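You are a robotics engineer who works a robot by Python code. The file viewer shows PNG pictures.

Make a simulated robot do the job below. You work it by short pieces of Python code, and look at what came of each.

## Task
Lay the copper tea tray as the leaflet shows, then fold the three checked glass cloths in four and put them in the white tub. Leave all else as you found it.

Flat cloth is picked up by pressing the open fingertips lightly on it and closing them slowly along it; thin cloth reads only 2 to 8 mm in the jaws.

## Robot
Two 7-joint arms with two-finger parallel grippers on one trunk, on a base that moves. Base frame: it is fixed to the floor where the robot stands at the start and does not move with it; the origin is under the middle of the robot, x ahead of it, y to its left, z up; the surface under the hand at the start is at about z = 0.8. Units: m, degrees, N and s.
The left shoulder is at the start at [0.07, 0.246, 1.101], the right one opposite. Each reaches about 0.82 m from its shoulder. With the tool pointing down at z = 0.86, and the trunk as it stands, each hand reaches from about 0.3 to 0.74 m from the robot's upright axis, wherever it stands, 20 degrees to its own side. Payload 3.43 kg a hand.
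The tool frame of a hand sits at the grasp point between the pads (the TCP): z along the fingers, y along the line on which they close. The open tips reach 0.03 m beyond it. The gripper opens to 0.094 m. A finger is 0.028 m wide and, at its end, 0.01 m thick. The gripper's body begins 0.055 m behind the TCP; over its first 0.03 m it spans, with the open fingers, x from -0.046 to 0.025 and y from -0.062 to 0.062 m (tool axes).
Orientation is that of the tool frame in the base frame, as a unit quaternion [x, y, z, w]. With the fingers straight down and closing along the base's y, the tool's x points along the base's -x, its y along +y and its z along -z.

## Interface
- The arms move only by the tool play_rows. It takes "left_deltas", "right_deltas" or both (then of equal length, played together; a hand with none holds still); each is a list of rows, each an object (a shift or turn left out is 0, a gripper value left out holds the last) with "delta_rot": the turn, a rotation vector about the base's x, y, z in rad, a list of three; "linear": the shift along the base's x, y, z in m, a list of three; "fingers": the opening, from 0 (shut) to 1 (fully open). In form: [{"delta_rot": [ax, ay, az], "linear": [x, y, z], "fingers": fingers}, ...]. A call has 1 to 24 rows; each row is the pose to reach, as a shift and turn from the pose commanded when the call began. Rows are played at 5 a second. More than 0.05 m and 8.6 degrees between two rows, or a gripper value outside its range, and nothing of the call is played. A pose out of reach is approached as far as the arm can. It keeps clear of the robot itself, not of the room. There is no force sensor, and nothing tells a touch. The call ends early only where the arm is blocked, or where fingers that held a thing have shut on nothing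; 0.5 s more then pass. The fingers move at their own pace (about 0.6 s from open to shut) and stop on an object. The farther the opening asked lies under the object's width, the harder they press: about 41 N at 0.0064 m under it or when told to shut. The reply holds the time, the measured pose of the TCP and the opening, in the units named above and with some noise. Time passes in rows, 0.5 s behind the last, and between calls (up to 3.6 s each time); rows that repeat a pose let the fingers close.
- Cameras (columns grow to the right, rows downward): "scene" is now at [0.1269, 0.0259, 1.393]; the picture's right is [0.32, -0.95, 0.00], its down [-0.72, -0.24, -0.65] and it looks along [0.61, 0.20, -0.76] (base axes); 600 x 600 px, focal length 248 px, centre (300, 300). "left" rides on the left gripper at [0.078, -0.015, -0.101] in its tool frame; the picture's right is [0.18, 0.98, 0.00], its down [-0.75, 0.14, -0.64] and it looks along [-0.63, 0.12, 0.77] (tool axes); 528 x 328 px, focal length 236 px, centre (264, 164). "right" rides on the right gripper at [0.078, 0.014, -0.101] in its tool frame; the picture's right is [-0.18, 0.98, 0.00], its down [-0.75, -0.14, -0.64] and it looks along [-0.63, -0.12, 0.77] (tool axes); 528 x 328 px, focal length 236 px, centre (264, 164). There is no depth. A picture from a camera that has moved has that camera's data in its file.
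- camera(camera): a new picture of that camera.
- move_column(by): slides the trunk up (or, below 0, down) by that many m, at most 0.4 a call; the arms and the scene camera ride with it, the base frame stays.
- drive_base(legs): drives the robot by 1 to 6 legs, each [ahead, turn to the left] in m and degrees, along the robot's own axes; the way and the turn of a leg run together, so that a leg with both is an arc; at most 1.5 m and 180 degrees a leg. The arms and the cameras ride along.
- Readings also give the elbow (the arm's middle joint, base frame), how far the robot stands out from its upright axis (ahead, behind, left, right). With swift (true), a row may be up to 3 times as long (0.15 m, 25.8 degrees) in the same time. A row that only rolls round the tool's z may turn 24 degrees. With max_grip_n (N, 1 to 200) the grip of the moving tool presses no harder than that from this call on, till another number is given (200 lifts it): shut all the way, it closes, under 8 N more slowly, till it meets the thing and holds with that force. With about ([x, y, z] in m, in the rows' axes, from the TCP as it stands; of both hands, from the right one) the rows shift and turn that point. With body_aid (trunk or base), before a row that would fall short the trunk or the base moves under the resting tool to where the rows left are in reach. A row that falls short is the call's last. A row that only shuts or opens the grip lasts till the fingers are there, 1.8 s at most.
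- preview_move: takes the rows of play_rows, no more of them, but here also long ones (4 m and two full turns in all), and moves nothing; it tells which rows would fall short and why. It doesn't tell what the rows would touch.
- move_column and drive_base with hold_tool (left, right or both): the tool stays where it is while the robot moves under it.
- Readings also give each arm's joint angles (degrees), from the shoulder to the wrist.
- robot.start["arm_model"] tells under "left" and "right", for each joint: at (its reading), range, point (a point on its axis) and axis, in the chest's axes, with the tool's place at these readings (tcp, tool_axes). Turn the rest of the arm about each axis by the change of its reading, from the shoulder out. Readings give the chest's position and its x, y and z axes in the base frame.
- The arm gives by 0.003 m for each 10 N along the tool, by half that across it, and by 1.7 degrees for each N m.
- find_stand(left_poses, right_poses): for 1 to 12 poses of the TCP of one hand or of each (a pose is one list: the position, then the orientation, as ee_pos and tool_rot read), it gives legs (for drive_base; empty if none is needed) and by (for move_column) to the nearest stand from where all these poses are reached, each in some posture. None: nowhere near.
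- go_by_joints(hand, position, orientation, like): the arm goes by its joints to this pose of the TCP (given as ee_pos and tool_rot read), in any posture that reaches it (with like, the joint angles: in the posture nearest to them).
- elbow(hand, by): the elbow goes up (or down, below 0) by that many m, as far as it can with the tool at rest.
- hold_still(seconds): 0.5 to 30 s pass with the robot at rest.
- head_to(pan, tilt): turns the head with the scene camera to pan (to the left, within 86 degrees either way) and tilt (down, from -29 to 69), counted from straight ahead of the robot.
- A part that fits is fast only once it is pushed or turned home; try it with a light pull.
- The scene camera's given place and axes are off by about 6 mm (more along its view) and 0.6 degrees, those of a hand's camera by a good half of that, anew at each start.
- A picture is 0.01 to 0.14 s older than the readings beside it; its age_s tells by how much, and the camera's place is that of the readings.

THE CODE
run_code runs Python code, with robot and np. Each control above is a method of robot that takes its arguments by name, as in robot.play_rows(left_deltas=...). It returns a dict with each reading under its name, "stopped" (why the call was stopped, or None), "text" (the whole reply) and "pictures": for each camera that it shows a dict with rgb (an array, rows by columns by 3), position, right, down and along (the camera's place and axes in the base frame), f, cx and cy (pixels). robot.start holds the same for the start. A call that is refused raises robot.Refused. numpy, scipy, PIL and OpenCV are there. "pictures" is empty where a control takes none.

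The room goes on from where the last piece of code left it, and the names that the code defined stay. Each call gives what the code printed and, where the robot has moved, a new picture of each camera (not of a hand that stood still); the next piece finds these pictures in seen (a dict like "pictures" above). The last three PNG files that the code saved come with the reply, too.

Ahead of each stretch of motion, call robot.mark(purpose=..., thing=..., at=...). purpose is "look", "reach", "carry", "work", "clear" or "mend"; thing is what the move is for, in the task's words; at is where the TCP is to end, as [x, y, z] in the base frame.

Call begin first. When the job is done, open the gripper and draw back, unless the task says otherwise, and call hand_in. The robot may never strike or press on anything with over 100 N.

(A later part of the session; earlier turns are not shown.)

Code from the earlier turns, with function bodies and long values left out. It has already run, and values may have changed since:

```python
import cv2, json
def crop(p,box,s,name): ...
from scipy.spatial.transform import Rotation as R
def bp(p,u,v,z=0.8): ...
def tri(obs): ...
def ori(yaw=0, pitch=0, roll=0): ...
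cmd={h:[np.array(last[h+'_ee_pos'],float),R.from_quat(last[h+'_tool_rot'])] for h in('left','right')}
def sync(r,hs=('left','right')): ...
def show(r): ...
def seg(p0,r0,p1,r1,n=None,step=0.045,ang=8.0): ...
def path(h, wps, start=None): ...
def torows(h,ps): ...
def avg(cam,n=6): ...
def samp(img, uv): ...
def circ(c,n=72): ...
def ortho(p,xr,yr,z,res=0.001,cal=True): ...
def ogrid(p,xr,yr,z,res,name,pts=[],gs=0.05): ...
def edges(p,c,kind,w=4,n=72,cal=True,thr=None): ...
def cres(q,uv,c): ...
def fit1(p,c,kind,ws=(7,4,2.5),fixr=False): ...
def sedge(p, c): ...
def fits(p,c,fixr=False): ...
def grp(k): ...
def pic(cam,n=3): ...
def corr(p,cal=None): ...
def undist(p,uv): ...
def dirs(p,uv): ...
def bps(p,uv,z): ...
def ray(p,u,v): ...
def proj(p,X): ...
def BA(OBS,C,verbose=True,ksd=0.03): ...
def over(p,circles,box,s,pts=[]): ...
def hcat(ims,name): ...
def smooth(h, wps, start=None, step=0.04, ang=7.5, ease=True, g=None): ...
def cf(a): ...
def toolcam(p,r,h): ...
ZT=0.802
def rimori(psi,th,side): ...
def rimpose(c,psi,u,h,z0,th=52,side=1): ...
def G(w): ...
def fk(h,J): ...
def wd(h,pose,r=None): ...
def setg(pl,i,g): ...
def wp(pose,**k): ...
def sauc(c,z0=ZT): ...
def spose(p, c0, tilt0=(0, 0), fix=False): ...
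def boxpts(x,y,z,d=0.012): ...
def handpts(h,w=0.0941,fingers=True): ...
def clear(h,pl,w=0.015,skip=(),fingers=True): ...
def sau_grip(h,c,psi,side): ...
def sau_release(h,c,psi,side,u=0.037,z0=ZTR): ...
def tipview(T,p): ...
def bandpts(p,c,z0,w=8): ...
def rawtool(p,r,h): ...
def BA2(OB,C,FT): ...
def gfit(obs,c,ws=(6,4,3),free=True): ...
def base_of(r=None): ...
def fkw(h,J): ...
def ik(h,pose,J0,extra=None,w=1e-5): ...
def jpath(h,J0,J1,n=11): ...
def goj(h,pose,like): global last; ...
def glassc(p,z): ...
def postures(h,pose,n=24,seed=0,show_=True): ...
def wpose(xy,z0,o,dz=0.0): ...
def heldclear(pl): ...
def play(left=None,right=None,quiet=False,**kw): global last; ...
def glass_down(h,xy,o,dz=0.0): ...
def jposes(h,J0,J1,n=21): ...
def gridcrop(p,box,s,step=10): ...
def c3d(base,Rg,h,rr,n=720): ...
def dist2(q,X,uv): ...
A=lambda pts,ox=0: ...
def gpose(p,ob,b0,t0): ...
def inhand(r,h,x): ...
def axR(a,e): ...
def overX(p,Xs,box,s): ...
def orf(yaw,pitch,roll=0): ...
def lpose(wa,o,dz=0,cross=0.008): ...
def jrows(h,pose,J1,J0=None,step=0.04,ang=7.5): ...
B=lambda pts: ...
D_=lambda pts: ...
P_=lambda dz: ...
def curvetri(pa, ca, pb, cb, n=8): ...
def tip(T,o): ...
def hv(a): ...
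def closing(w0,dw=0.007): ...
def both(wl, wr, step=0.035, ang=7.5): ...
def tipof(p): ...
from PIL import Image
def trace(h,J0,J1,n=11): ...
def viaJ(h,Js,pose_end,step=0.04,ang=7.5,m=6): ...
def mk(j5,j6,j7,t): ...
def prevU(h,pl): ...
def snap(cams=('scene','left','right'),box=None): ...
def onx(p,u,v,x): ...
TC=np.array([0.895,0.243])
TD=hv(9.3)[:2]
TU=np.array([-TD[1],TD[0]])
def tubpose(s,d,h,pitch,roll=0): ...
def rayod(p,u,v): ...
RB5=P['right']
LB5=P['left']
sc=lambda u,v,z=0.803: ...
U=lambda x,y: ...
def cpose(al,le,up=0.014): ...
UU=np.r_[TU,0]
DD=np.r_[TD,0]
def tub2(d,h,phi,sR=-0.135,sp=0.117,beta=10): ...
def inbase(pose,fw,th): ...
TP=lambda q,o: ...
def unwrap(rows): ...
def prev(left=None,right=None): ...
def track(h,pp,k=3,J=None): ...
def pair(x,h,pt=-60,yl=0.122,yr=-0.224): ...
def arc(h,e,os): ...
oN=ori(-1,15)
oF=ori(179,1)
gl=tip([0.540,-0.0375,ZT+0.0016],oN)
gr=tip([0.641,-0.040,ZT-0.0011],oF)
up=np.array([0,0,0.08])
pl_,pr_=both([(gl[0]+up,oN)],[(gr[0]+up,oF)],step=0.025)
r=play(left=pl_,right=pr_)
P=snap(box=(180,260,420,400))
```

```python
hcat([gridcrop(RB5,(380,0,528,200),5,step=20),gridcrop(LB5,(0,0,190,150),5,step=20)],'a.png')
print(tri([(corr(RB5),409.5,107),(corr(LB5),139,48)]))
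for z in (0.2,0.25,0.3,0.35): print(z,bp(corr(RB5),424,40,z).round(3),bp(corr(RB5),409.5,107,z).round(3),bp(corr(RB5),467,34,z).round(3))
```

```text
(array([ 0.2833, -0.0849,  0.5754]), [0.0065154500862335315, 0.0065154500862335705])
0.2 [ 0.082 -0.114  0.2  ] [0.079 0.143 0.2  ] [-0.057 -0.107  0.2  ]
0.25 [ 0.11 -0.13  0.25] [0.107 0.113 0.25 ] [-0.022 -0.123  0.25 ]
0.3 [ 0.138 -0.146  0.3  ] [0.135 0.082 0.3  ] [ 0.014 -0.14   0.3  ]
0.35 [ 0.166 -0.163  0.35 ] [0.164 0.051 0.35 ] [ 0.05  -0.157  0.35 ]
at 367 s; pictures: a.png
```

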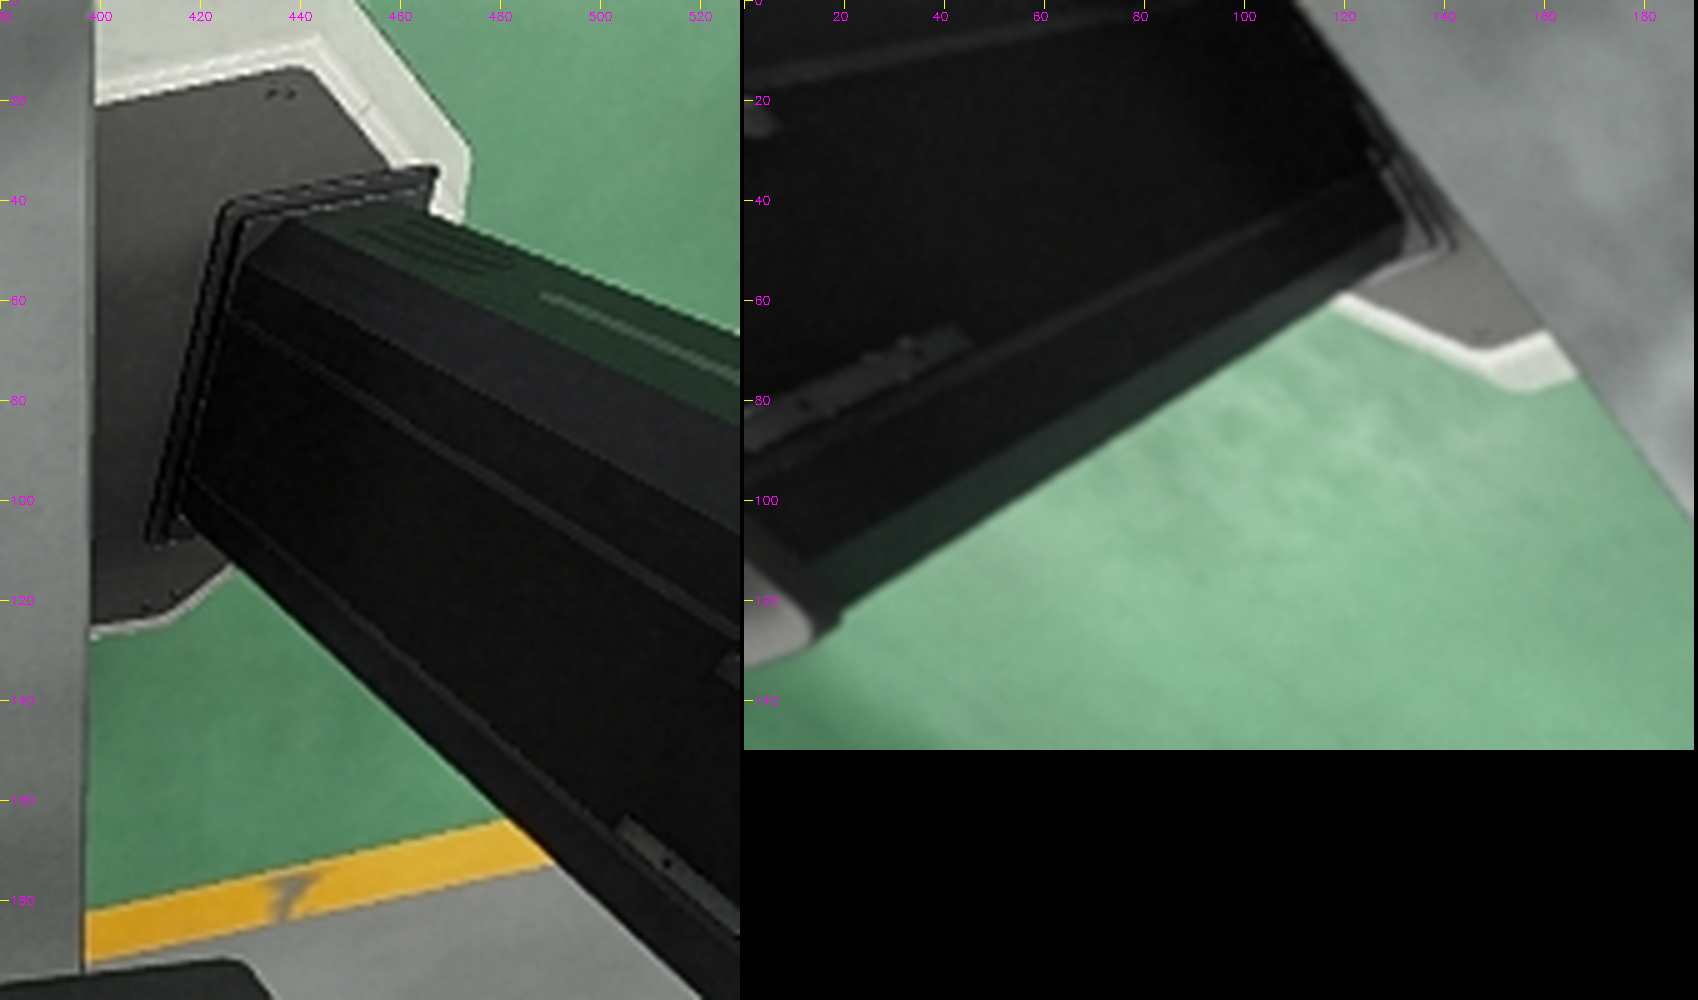

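```python
def pair2(M,al,phi=0,bL=15,bR=1,sp=0.101):
    u=hv(al); Q=R.from_rotvec(-np.radians(phi)*u); M=np.array(M,float)
    return tip(M+sp/2*u,Q*ori(al-180,bL)),tip(M-sp/2*u,Q*ori(al,bR))
M0=(TP(*cmd['left'])+TP(*cmd['right']))/2; print(M0)
def tubM(d,h,s=-0.072): return np.r_[TC+s*TU+d*TD,ZT+h]
b0=np.array([0.1575,0,0]); Me=b0+R.from_euler('z',-12,degrees=True).apply(tubM(-0.17,0.265)-(b0+0.03*hv(6))); print(Me)
W=[pair2([M0[0],M0[1],ZT+0.19],177),pair2([0.61,-0.03,ZT+0.235],155,0,15,2),pair2([0.66,-0.01,ZT+0.26],120,10,13,5),pair2(Me,87.3,30,10,8)]
pl_,pr_=both([w[0] for w in W],[w[1] for w in W],step=0.028,ang=6); print(len(pl_))
print(np.round([np.linalg.norm(TP(*a[:2])-TP(*b[:2])) for a,b in zip(pl_,pr_)],3))
r=prev(left=pl_,right=pr_); JL=track('left',pl_,4); JR=track('right',pr_,4)
```

```text
[ 0.5905 -0.0387  0.8822]
[0.7264 0.0236 1.067 ]
21
[0.101 0.101 0.101 0.101 0.1   0.099 0.099 0.1   0.098 0.097 0.096 0.096 0.098 0.1   0.099 0.097 0.097 0.097 0.098 0.1   0.101]
every row is in reach
left 0 [124.  -2.  53. 115. -71. -56. 123.] 0.0 [0.48 0.21 1.34]
left 4 [132.   9.  62. 118. -56. -66. 109.] 0.0 [0.45 0.27 1.38]
left 8 [128.  23.  66. 118. -55. -73.  78.] 0.0 [0.45 0.33 1.36]
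left 12 [123.  29.  69. 113. -55. -80.  48.] 0.0 [0.46 0.36 1.33]
left 16 [118.  34.  72. 110. -65. -79.  22.] 0.0 [0.46 0.39 1.31]
left 20 [113.  39.  74. 108. -77. -73.  -3.] 0.0 [0.46 0.41 1.28]
right 0 [114.  13.  50.  94.  98.  67.  48.] 0.0 [ 0.5  -0.29  1.29]
right 4 [125.  16.  54.  95. 103.  78.  45.] 0.0 [ 0.47 -0.3   1.34]
right 8 [128.  18.  54.  92. 107.  82.  62.] 0.0 [ 0.46 -0.31  1.36]
right 12 [130.  22.  53.  94. 108.  74.  86.] 0.0 [ 0.45 -0.33  1.36]
right 16 [134.  22.  51. 100. 102.  60. 120.] 0.0 [ 0.44 -0.33  1.37]
right 20 [138.  15.  47. 104.  90.  51. 155.] 0.0 [ 0.44 -0.3   1.39]
at 367 s; pictures: scene
```

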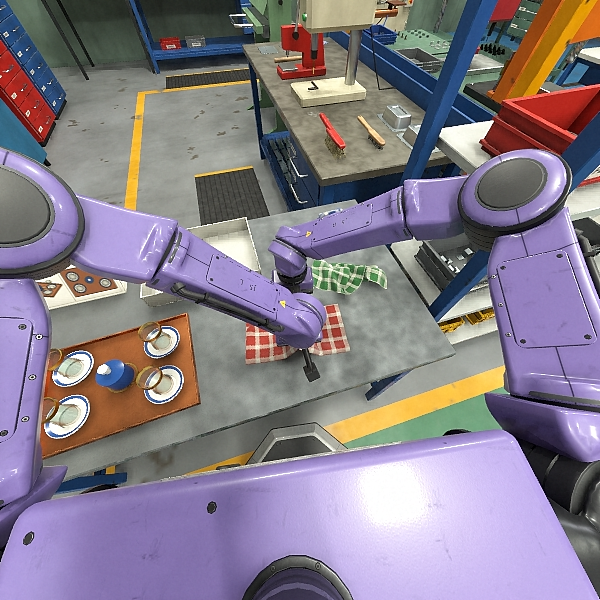

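```python
def ppath(ks,step=0.028,ang=6,sp=0.101):
    K=np.array([np.r_[k[0],k[1:]] for k in ks],float); D=[0]
    for a,b in zip(K[:-1],K[1:]): D.append(D[-1]+max(np.linalg.norm(b[:3]-a[:3])/step,np.linalg.norm(b[3:5]-a[3:5])/ang,1e-3))
    D=np.array(D); T=D[-1]; n=max(2,int(np.ceil(T+0.9))); s=np.ones(n); s[0]=0.7; s[-1]=0.4; L_=[];R_=[]
    for t in np.cumsum(s)/s.sum()*T:
        t=min(t,T); w=min(1.0,t,T-t); tt=np.linspace(t-w,t+w,9); k=np.array([np.interp(tt,D,K[:,j]).mean() for j in range(K.shape[1])])
        a,b=pair2(k[:3],*k[3:7],sp=(k[7] if len(k)>7 else sp)); L_.append((a[0],a[1],None)); R_.append((b[0],b[1],None))
    return L_,R_
ks=[(M0,178.6,0,15,1),([M0[0],M0[1],ZT+0.19],177,0,15,1),([0.61,-0.03,ZT+0.235],155,0,15,2),([0.66,-0.01,ZT+0.26],120,10,13,4),(Me,87.3,30,10,7)]
pl_,pr_=ppath(ks); print(len(pl_),pl_[0][0]-cmd['left'][0],pr_[0][0]-cmd['right'][0])
r=prev(left=pl_,right=pr_)
if 'every row' in r['text']:
    robot.mark(purpose='carry',thing='red checked glass cloth',at=[float(x) for x in pr_[-1][0]])
    r=play(left=pl_,right=pr_)
    P=snap(box=(160,160,400,360))
```

```text
21 [0.     0.0003 0.0182] [-0.     -0.0002  0.0209]
every row is in reach
t 371.9 stopped None
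  left [0.7141, 0.0792, 1.093] err [-0.0001 -0.0007  0.0004] 0.1deg w 0.0042 J [112.7, 39.2, 74.6, 107.5, -76.7, -73.4, -2.9] el [0.456, 0.407, 1.281]
  right [0.7096, -0.0297, 1.0928] err [0.0007 0.0001 0.    ] 0.2deg w 0.0045 J [138.5, 14.1, 47.0, 102.8, 90.9, 51.7, 154.5] el [0.435, -0.296, 1.395]
at 373 s; pictures: scene, right, left, s.png, l.png, r.png
```

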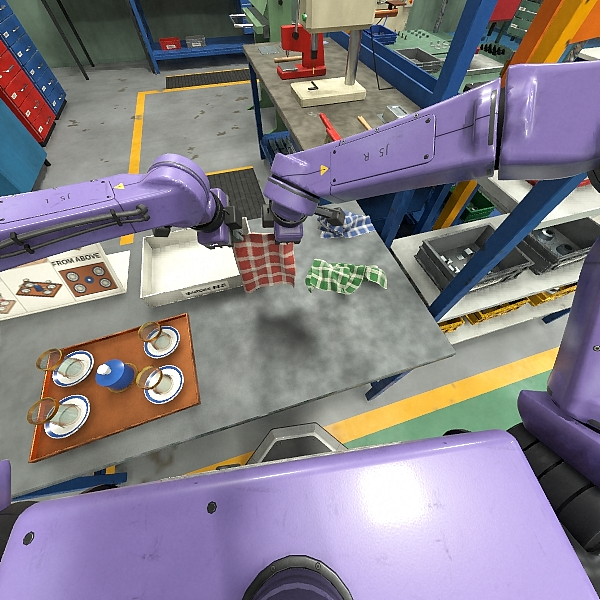

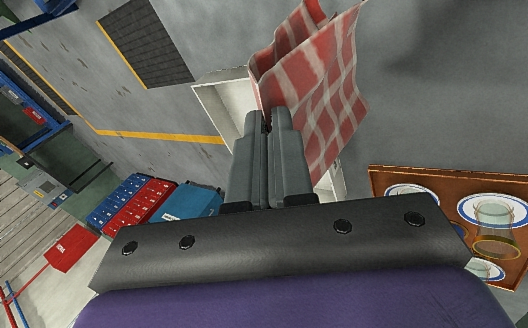

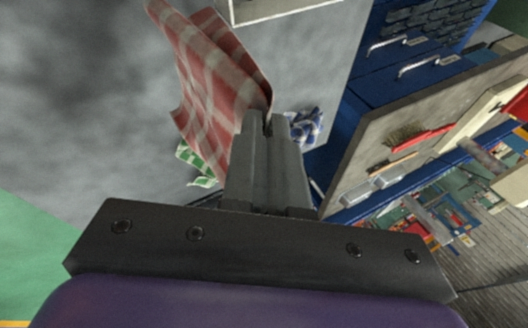

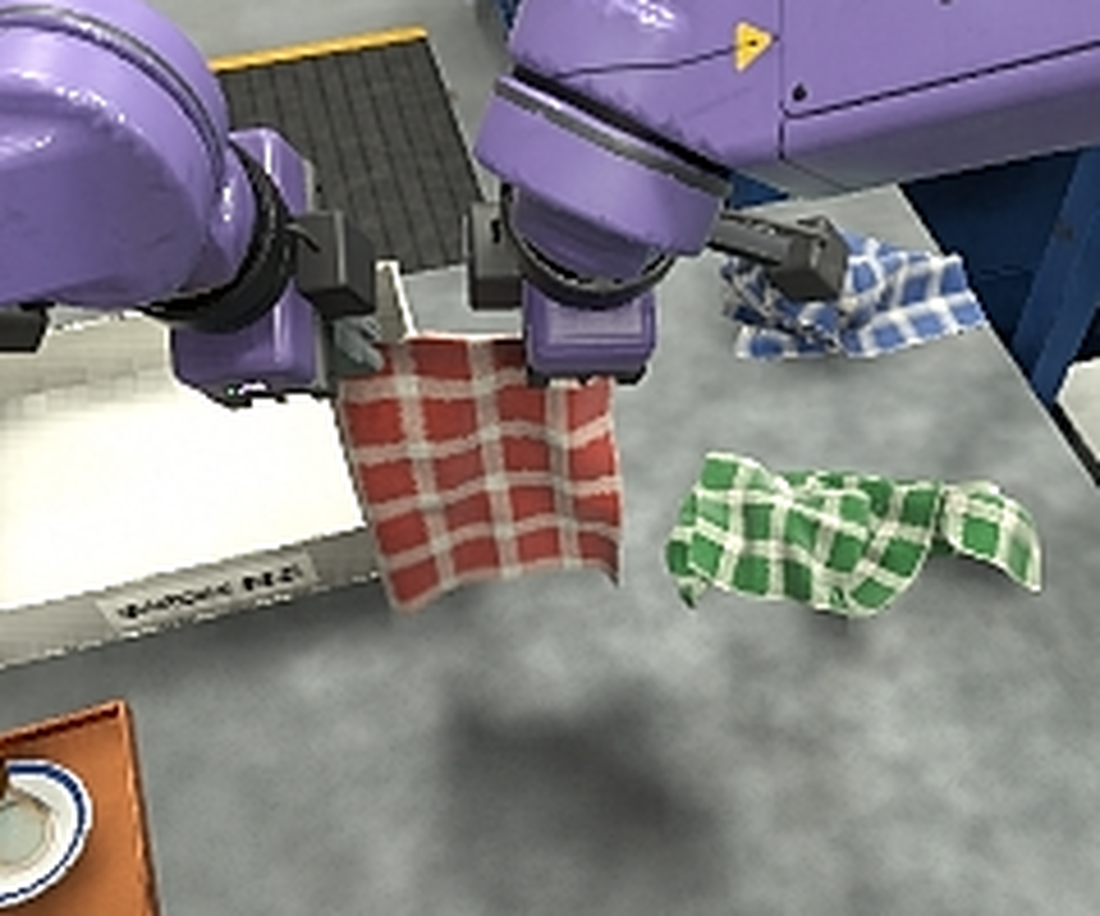

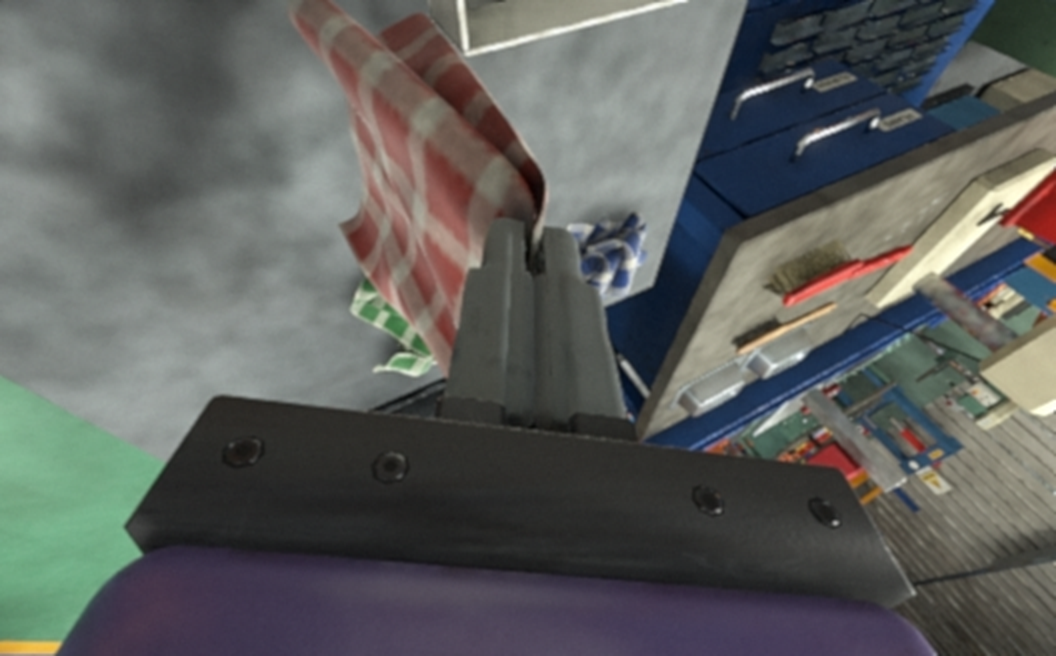

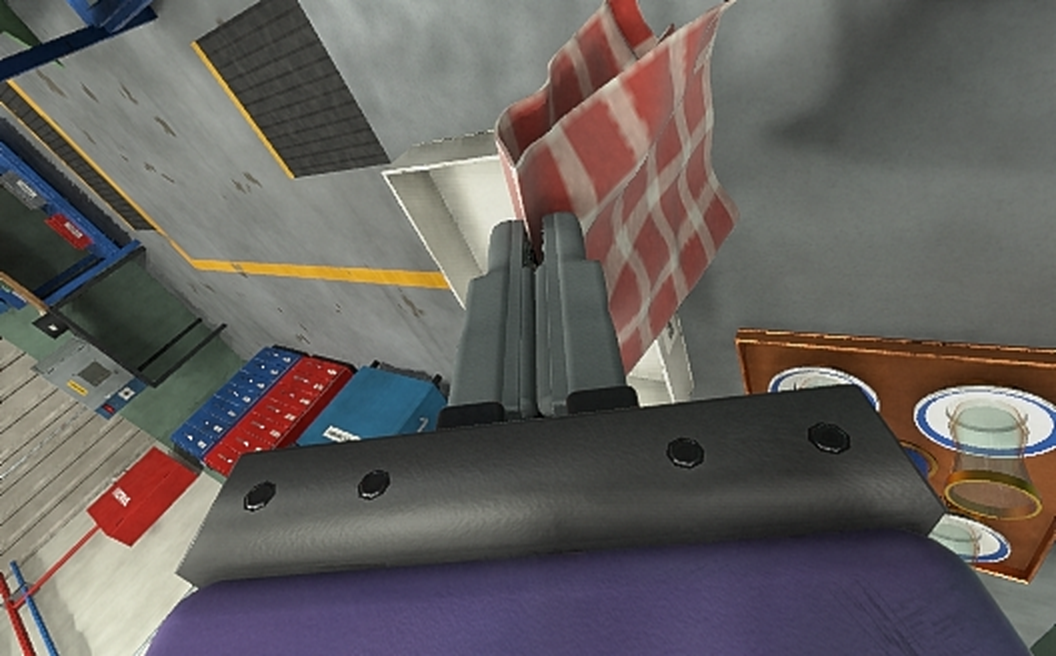

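```python
robot.mark(purpose='carry',thing='red checked glass cloth',at=[0.735,0.09,1.093])
r=robot.drive_base(legs=[[0.03,12]]); last=r; sync(r); show(r); print(r['robot x, y, heading'],r['chest position'])
S36=pic('scene',3); crop(S36,(150,160,450,380),4,'s.png')
s_=corr(S36)
im=np.array(Image.fromarray(S36['rgb']).resize((1200,1200),Image.LANCZOS))
for X in [(0.738,0.399,0.86),(0.797,0.046,0.86),(1.051,0.087,0.86),(0.994,0.441,0.86),(0.738,0.4,ZT),(0.798,0.045,ZT),(0.711,-0.356,0.801),(0.527,0.431,0.88)]:
    uv=proj(s_,np.array(X)); cv2.circle(im,(int(uv[0]*2),int(uv[1]*2)),5,(255,0,255),1)
Image.fromarray(im[300:900,100:1000]).save('a.png')
```

```text
t 374.7 stopped None
  left [0.7159, 0.1966, 1.0921] err [0. 0. 0.] 0.0deg w 0.0042 J [112.7, 39.2, 74.5, 107.5, -76.8, -73.3, -2.9] el [0.395, 0.463, 1.281]
  right [0.7337, 0.0887, 1.0922] err [0. 0. 0.] 0.0deg w 0.0045 J [138.5, 14.1, 47.0, 102.8, 90.9, 51.7, 154.6] el [0.519, -0.229, 1.395]
[0.1898, 0.0036, 12.0] [0.1898, 0.0041, 1.1943]
at 375 s; pictures: scene, right, left, s.png, a.png
```

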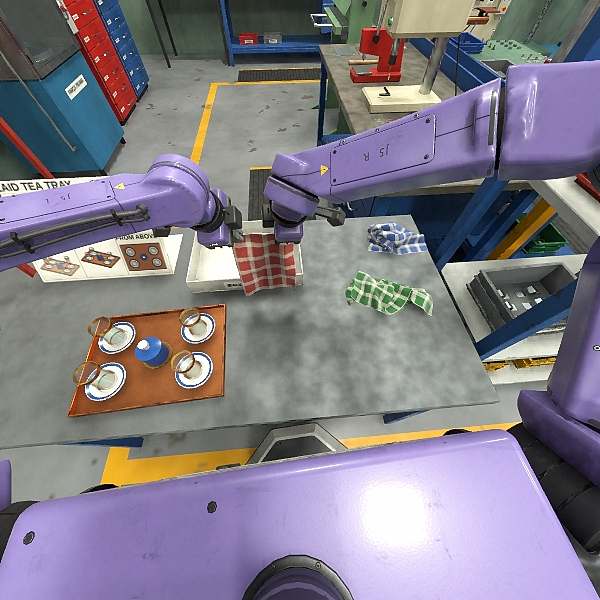

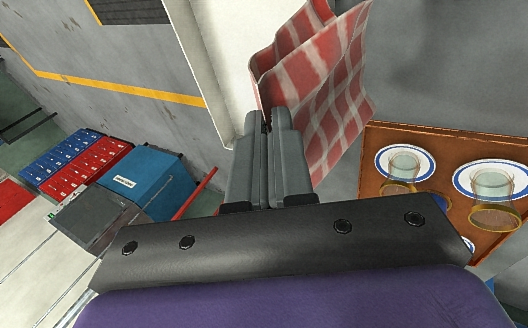

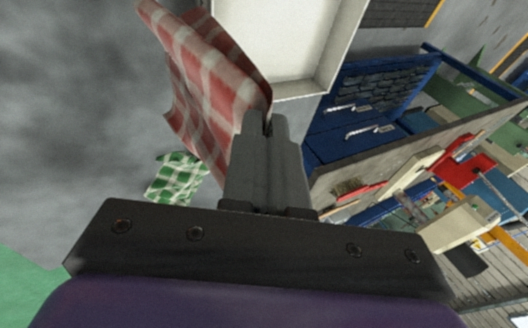

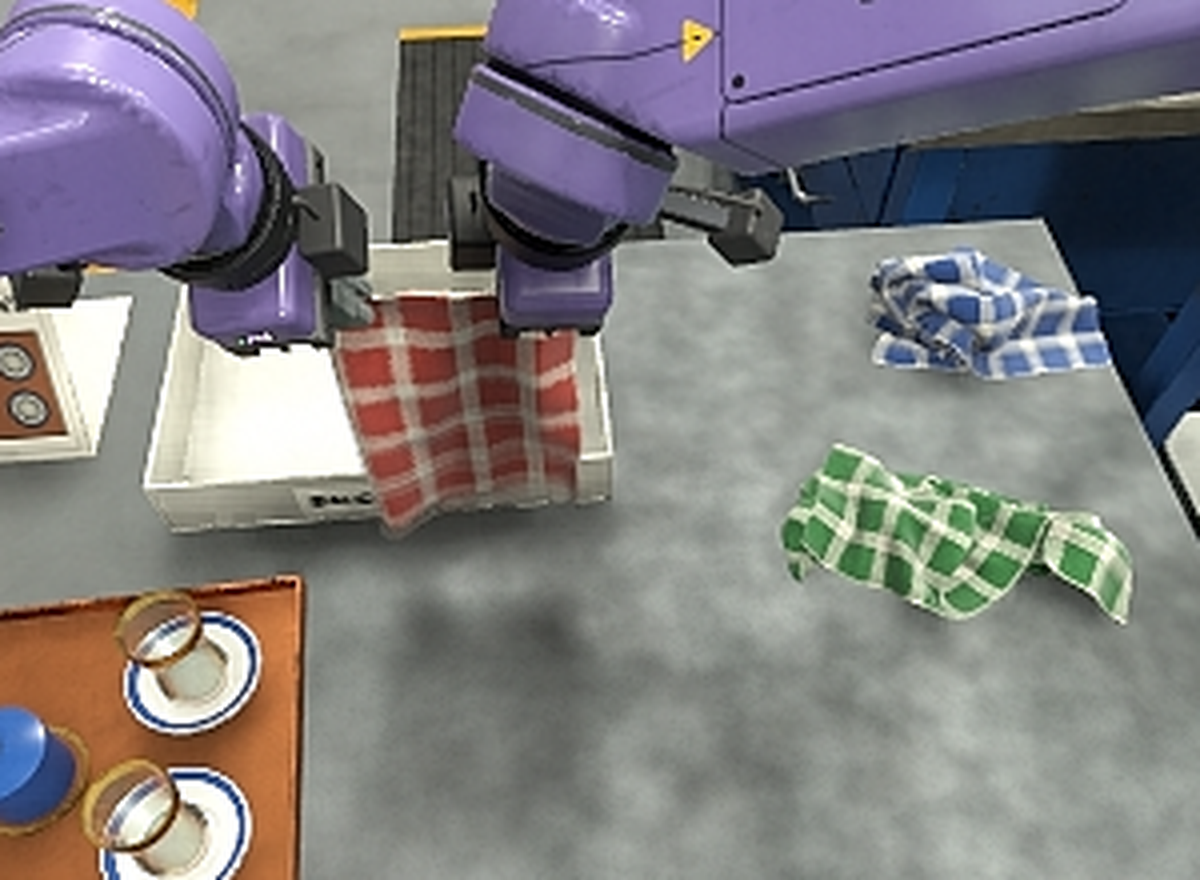

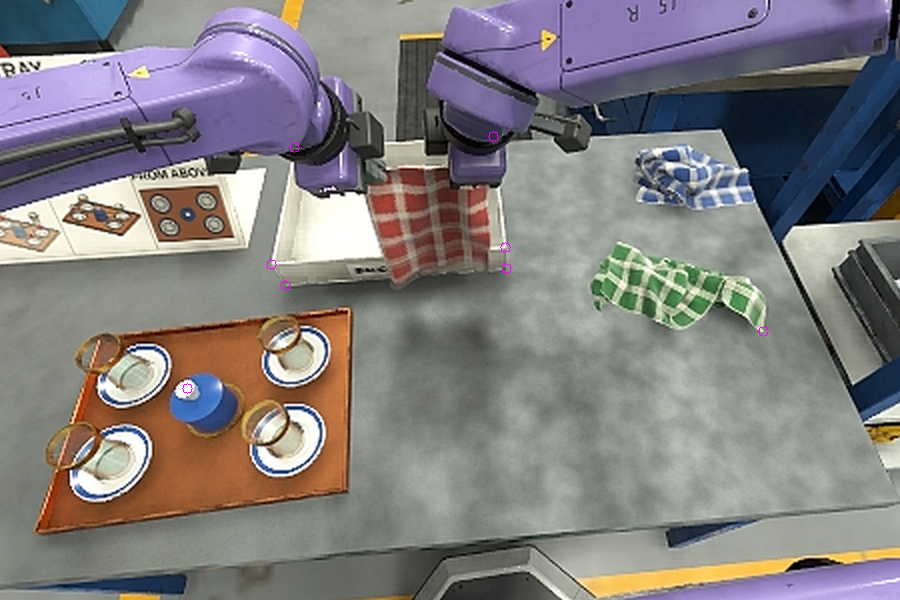

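```python
a,b,c_=corr(P['scene']),corr(P['left']),corr(P['right'])
X,e=tri([(a,400/4.583+160,610/4.583+160),(b,147,6),(c_,369,107.5)]); print('near half, fold corner',(X-Me).round(3),np.round(e,4))
X,e=tri([(a,619/4.583+160,584/4.583+160),(b,170,112),(c_,367,1)]); print('near half, open corner',(X-Me).round(3),np.round(e,4))
M0=(TP(*cmd['left'])+TP(*cmd['right']))/2
ks=[(M0,99.2,30,10,7),(tubM(-0.03,0.255),99.3,50,10,8),(tubM(0.07,0.222),99.3,62,10,9),(tubM(0.098,0.182),99.3,65,10,9)]
ks2=[ks[-1],(tubM(0.058,0.158),99.3,60,10,9),(tubM(-0.02,0.085),99.3,40,10,8),(tubM(-0.075,0.032),99.3,22,10,7)]
a1,b1=ppath(ks,step=0.025); a2,b2=ppath(ks2,step=0.02)
print(len(a1),len(a2)); r=prev(left=a1+a2,right=b1+b2); track('left',a1+a2,4); track('right',b1+b2,4)
print(max(wd('left',p[:2]) for p in a1+a2),max(wd('right',p[:2]) for p in b1+b2))
def tubclear(h,pl):
    worst=9
    for q,o,g in pl:
        M=o.as_matrix(); pts=[[x,y,z] for x in(-0.046,0,0.025) for y in(-0.062,-0.03,0,0.03,0.062) for z in(-0.055,-0.085,-0.12)]+[[x,y,z] for x in(-0.016,0.016) for y in(-0.032,0.032) for z in np.arange(-0.055,0.0,0.01)]+[[x,y,z] for x in(-0.014,0.014) for y in(-0.024,0.024) for z in(0,0.015,0.03)]+[[0.078+x,y,-0.101+z] for x in(-0.02,0.025) for y in(-0.035,0.035) for z in(-0.03,0.01)]
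        X=q+np.array(pts)@M.T; s=(X[:,:2]-TC)@TU; d=(X[:,:2]-TC)@TD
        ds=np.abs(s)-0.177; dd=np.abs(d)-0.127
        hor=np.where((ds<0)&(dd<0),np.minimum(-ds,-dd),np.hypot(np.maximum(ds,0),np.maximum(dd,0)))
        worst=min(worst,np.hypot(hor,np.maximum(X[:,2]-0.861,0)).min())
    return round(worst,4)
print(tubclear('left',a1+a2),tubclear('right',b1+b2))
```

```text
near half, fold corner [-0.029  0.059 -0.185] [0.0035 0.0025 0.0031]
near half, open corner [-0.025 -0.071 -0.182] [0.0049 0.0024 0.0064]
13 13
every row is in reach
left 0 [111.  38.  74. 106. -81. -71.  -4.] 0.0 [0.4  0.46 1.28]
left 4 [ 105.   32.   74.   92. -101.  -58.   -7.] 0.0 [0.43 0.44 1.25]
left 8 [  96.   22.   73.   71. -121.  -41.   -9.] 0.0 [0.46 0.4  1.21]
left 12 [  85.   10.   73.   45. -136.  -24.  -10.] 0.0 [0.49 0.34 1.16]
left 16 [  87.   18.   71.   63. -128.  -35.   -7.] 0.0 [0.47 0.38 1.17]
left 20 [  87.   21.   70.   69. -108.  -42.  -16.] 0.0 [0.46 0.39 1.17]
left 24 [ 84.  20.  72.  67. -86. -53. -27.] 0.0 [0.46 0.39 1.16]
left 25 [ 84.  20.  72.  66. -84. -54. -28.] 0.0 [0.46 0.39 1.15]
right 0 [138.  13.  46. 101.  88.  49. 157.] 0.0 [ 0.52 -0.22  1.39]
right 4 [130.   7.  40.  89.  71.  39. 170.] 0.0 [ 0.54 -0.19  1.36]
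right 8 [107.  10.  54.  68.  42.  42. 170.] 0.0 [ 0.59 -0.19  1.26]
right 12 [ 89.   2.  62.  42.  29.  32. 170.] 0.0 [ 0.59 -0.15  1.17]
right 16 [ 91.  10.  63.  60.  32.  42. 167.] 0.0 [ 0.6  -0.19  1.19]
right 20 [ 91.  12.  63.  66.  47.  47. 156.] 0.0 [ 0.6  -0.2   1.19]
right 24 [ 88.  11.  65.  64.  65.  56. 138.] 0.0 [ 0.6  -0.19  1.17]
right 25 [ 87.  11.  65.  63.  67.  57. 137.] 0.0 [ 0.6  -0.19  1.17]
0.6002611989473986 0.6037882366764896
0.0066 0.0064
at 378 s; pictures: scene
```

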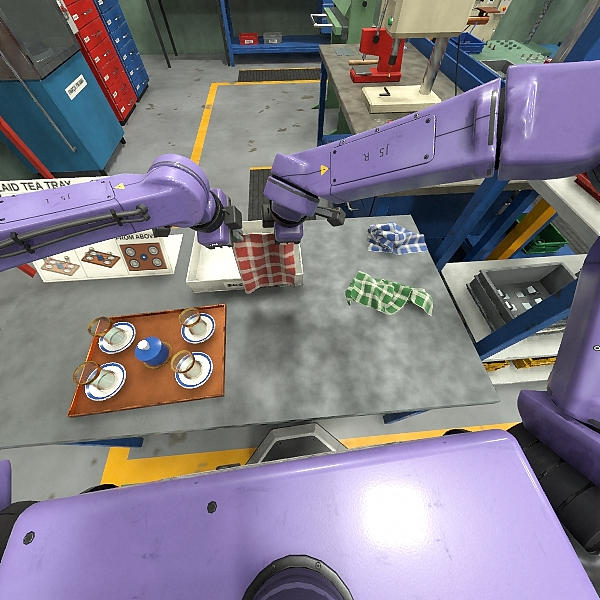

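```python
ks=[(M0,99.2,30,10,7),(tubM(-0.03,0.262),99.3,50,10,8),(tubM(0.07,0.228),99.3,62,10,9),(tubM(0.099,0.187),99.3,65,10,9)]
ks2=[ks[-1],(tubM(0.055,0.165),99.3,60,10,9),(tubM(-0.02,0.09),99.3,40,10,8),(tubM(-0.075,0.032),99.3,22,10,7)]
a1,b1=ppath(ks,step=0.025); a2,b2=ppath(ks2,step=0.02)
robot.mark(purpose='carry',thing='red checked glass cloth',at=[float(x) for x in b2[-1][0]])
r=play(left=a1,right=b1)
if not r.get('bad'):
    mid=r['pictures']
    r=play(left=a2,right=b2)
P=snap(box=(170,190,350,320))
```

```text
t 381.4 stopped None
  left [0.9676, 0.2377, 1.0022] err [-0.0013 -0.0009  0.0007] 0.2deg w 0.0042 J [85.7, 9.8, 73.0, 44.9, -135.3, -24.6, -10.8] el [0.484, 0.339, 1.166]
  right [0.986, 0.1282, 1.0017] err [-0.0008 -0.0009  0.0002] 0.2deg w 0.0042 J [90.8, 1.7, 58.0, 42.3, 32.0, 30.9, 172.8] el [0.589, -0.147, 1.185]
t 384.8 stopped None
  left [0.8121, 0.2119, 0.862] err [-0.0006 -0.0011  0.0006] 0.3deg w 0.0039 J [85.0, 20.1, 70.1, 67.1, -83.0, -53.3, -27.0] el [0.4649, 0.388, 1.157]
  right [0.8298, 0.1037, 0.8622] err [-0.0006 -0.0009  0.0006] 0.3deg w 0.0039 J [82.6, 13.0, 73.7, 63.6, 58.2, 61.6, 134.0] el [0.595, -0.201, 1.147]
at 385 s; pictures: scene, right, left, s.png, l.png, r.png
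```

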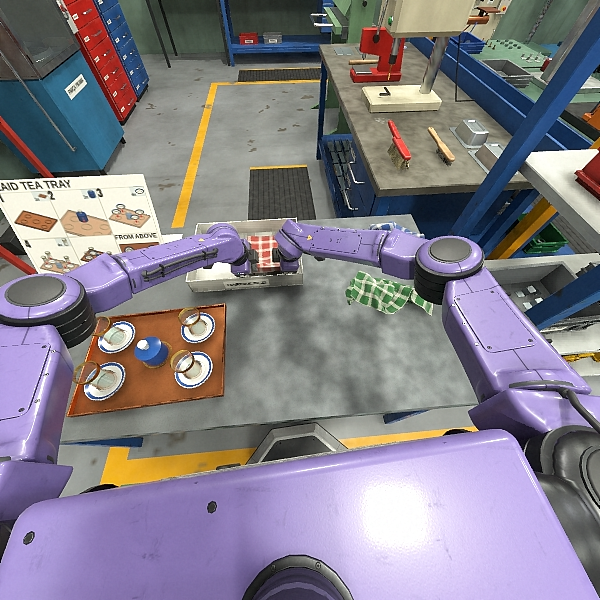

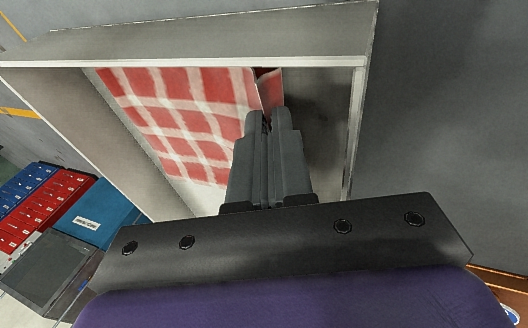

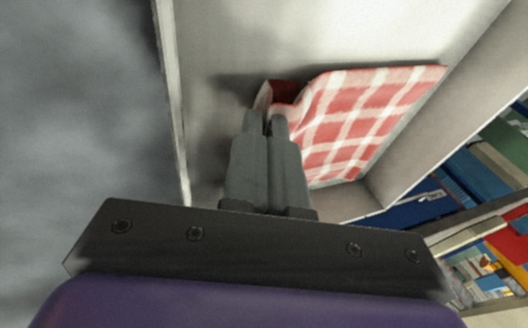

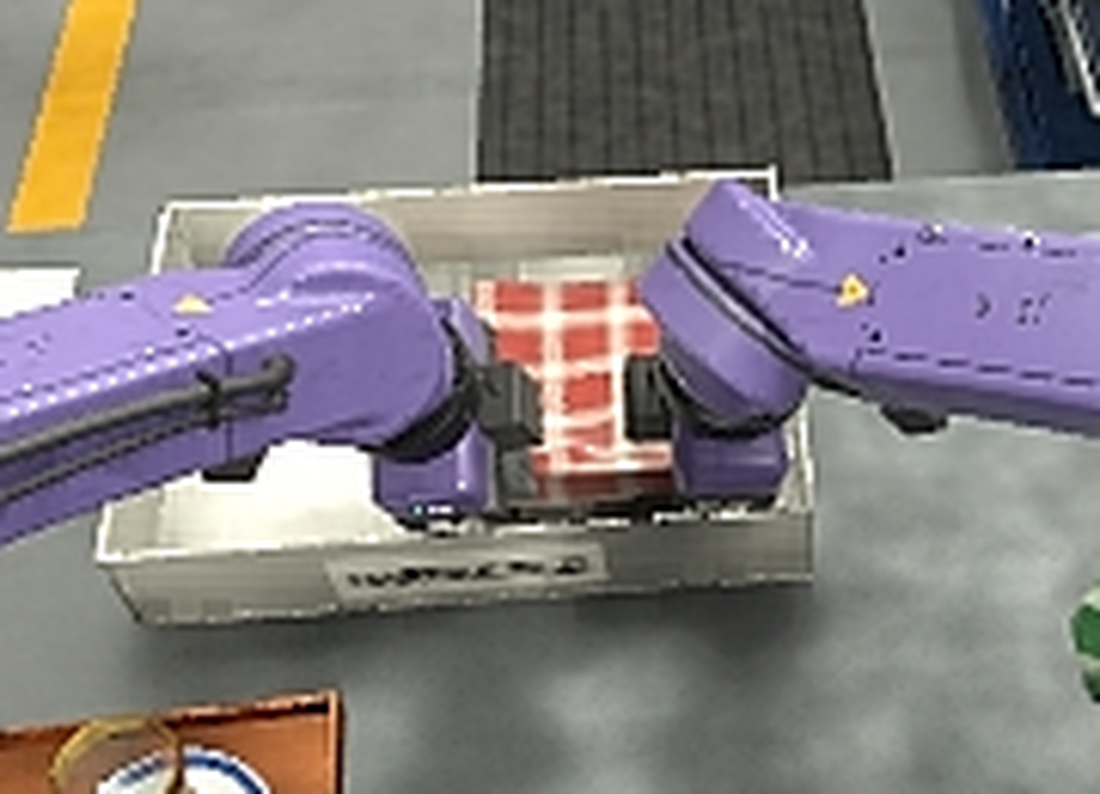

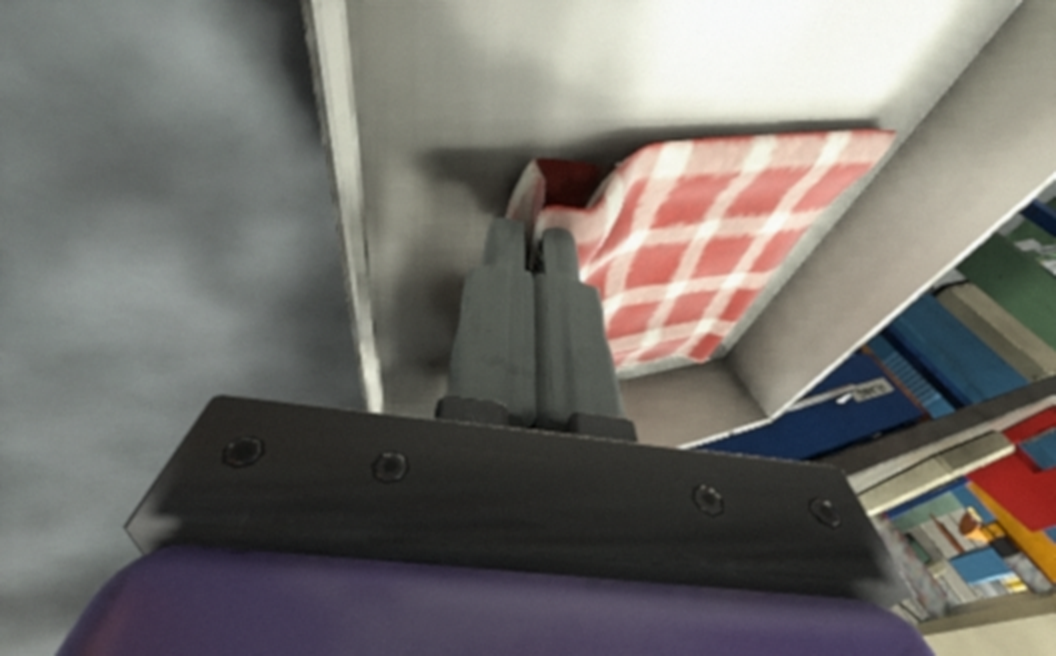

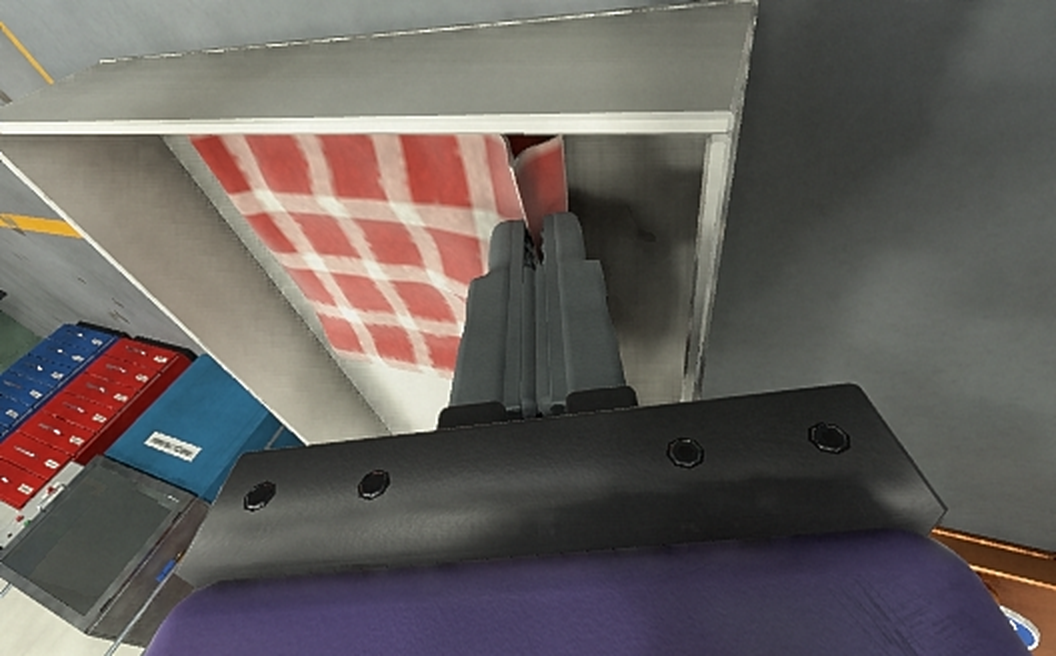

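```python
ks3=[ks2[-1],(tubM(-0.089,0.021),99.3,11,10,7)]
a3,b3=ppath(ks3,step=0.012,ang=5)
r=prev(left=a3,right=b3); print(tubclear('left',a3),tubclear('right',b3),wd('left',a3[-1][:2]),wd('right',b3[-1][:2]))
if 'every row' in r['text']:
    robot.mark(purpose='carry',thing='red checked glass cloth',at=[float(x) for x in b3[-1][0]])
    r=play(left=a3,right=b3)
    P=snap(box=(170,190,350,320))
```

```text
every row is in reach
0.0004 0.0003 0.5791156860008254 0.586940184782425
t 386.0 stopped None
  left [0.8037, 0.2102, 0.8528] err [-0.0005 -0.0014  0.0008] 0.2deg w 0.0039 J [82.6, 15.6, 73.1, 56.8, -67.0, -64.9, -34.8] el [0.473, 0.367, 1.147]
  right [0.8217, 0.1025, 0.8531] err [-0.0003 -0.0007  0.0009] 0.2deg w 0.0039 J [81.0, 8.5, 75.8, 52.9, 68.8, 70.0, 119.4] el [0.591, -0.178, 1.139]
at 386 s; pictures: scene, right, left, s.png, l.png, r.png
```

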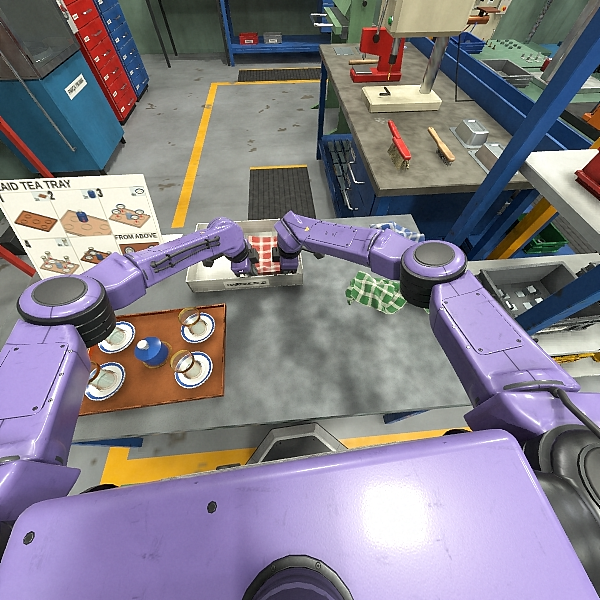

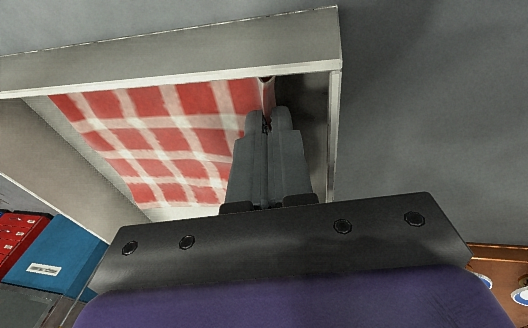

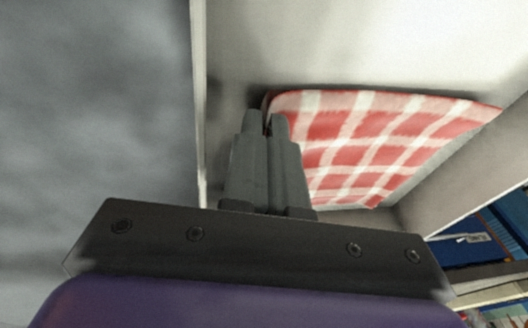

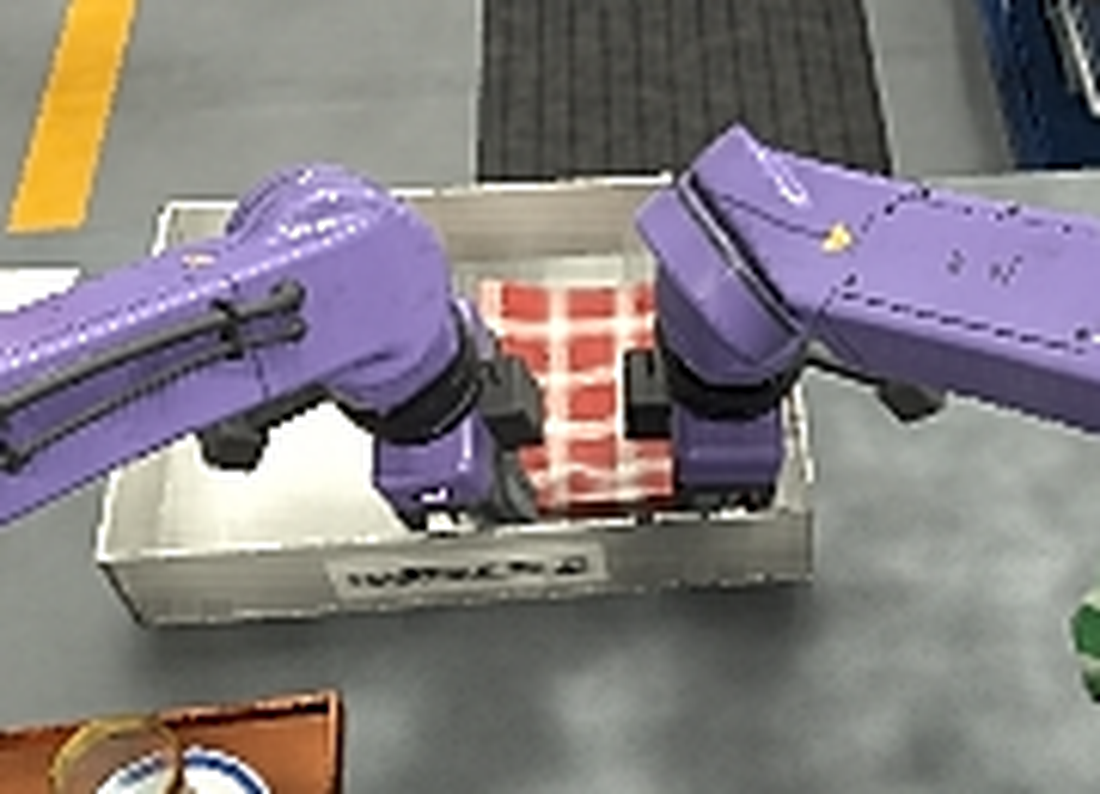

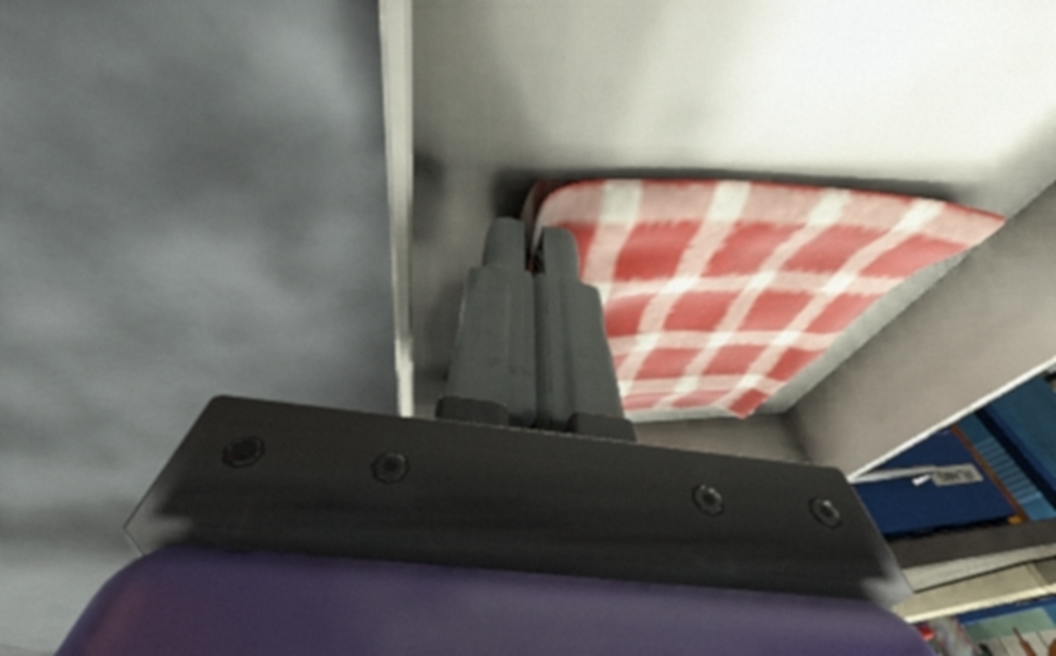

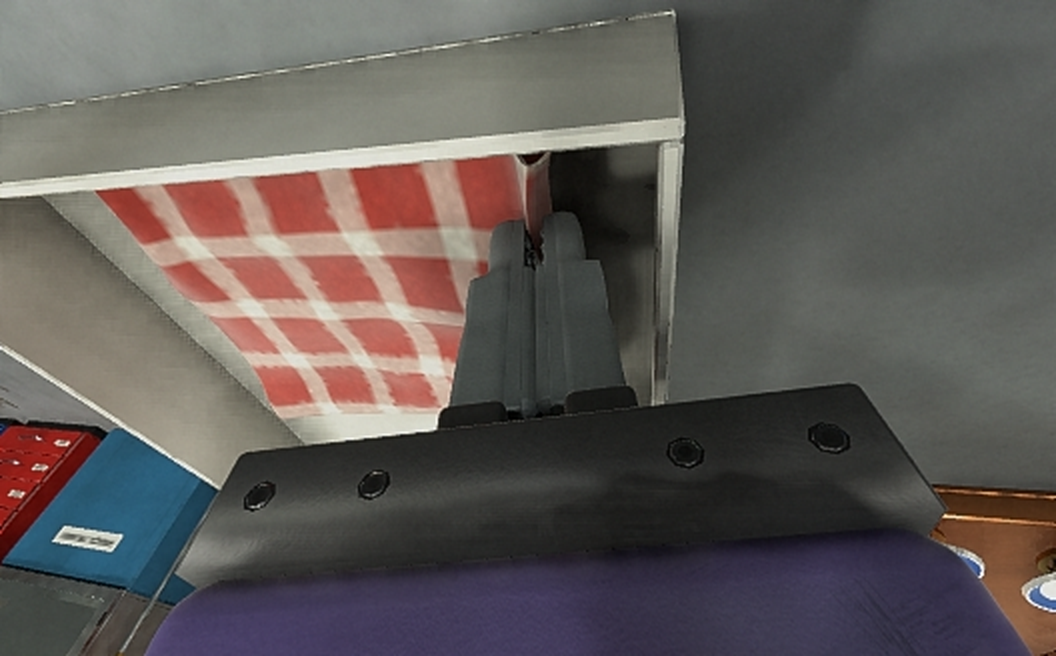

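```python
(pL,oL_),(pR,oR_)=cmd['left'],cmd['right']
l0=[(pL,oL_,G(0.015)),(pL+[0,0,0.002],oL_,None)]; r0=[(pR,oR_,G(0.015)),(pR+[0,0,0.002],oR_,None)]
u1=0.002*DD+[0,0,0.045]
tl=tip(tubM(-0.12,0.15,0.0),R.from_rotvec(-np.radians(12)*UU)*ori(-80.7,5)); tr=tip(tubM(-0.12,0.15,-0.20),R.from_rotvec(-np.radians(12)*UU)*ori(99.3,5))
l1=smooth('left',[(pL+u1,oL_),(pL+[-0.003,0.003,0.09],oL_),tl],start=(pL+[0,0,0.002],oL_),step=0.03); r1=smooth('right',[(pR+u1,oR_),(pR+[-0.003,-0.008,0.09],oR_),tr],start=(pR+[0,0,0.002],oR_),step=0.03)
r=prev(left=l0+l1,right=r0+r1)
if 'every row' in r['text']:
    robot.mark(purpose='clear',thing='red checked glass cloth',at=[float(x) for x in tr[0]])
    r=play(left=l0+l1,right=r0+r1)
    P=snap(box=(170,190,350,320))
```

```text
every row is in reach
t 388.7 stopped None
  left [0.7694, 0.2244, 0.9816] err [-0.0006 -0.0008  0.0004] 0.2deg w 0.0148 J [98.1, 26.2, 73.9, 78.2, -63.3, -79.8, -18.8] el [0.45, 0.415, 1.224]
  right [0.8023, 0.0223, 0.9816] err [-0.0009 -0.0004  0.0004] 0.1deg w 0.0151 J [97.7, 29.4, 75.0, 82.5, 67.7, 81.5, 122.3] el [0.592, -0.283, 1.222]
at 389 s; pictures: scene, right, left, s.png, l.png, r.png
```

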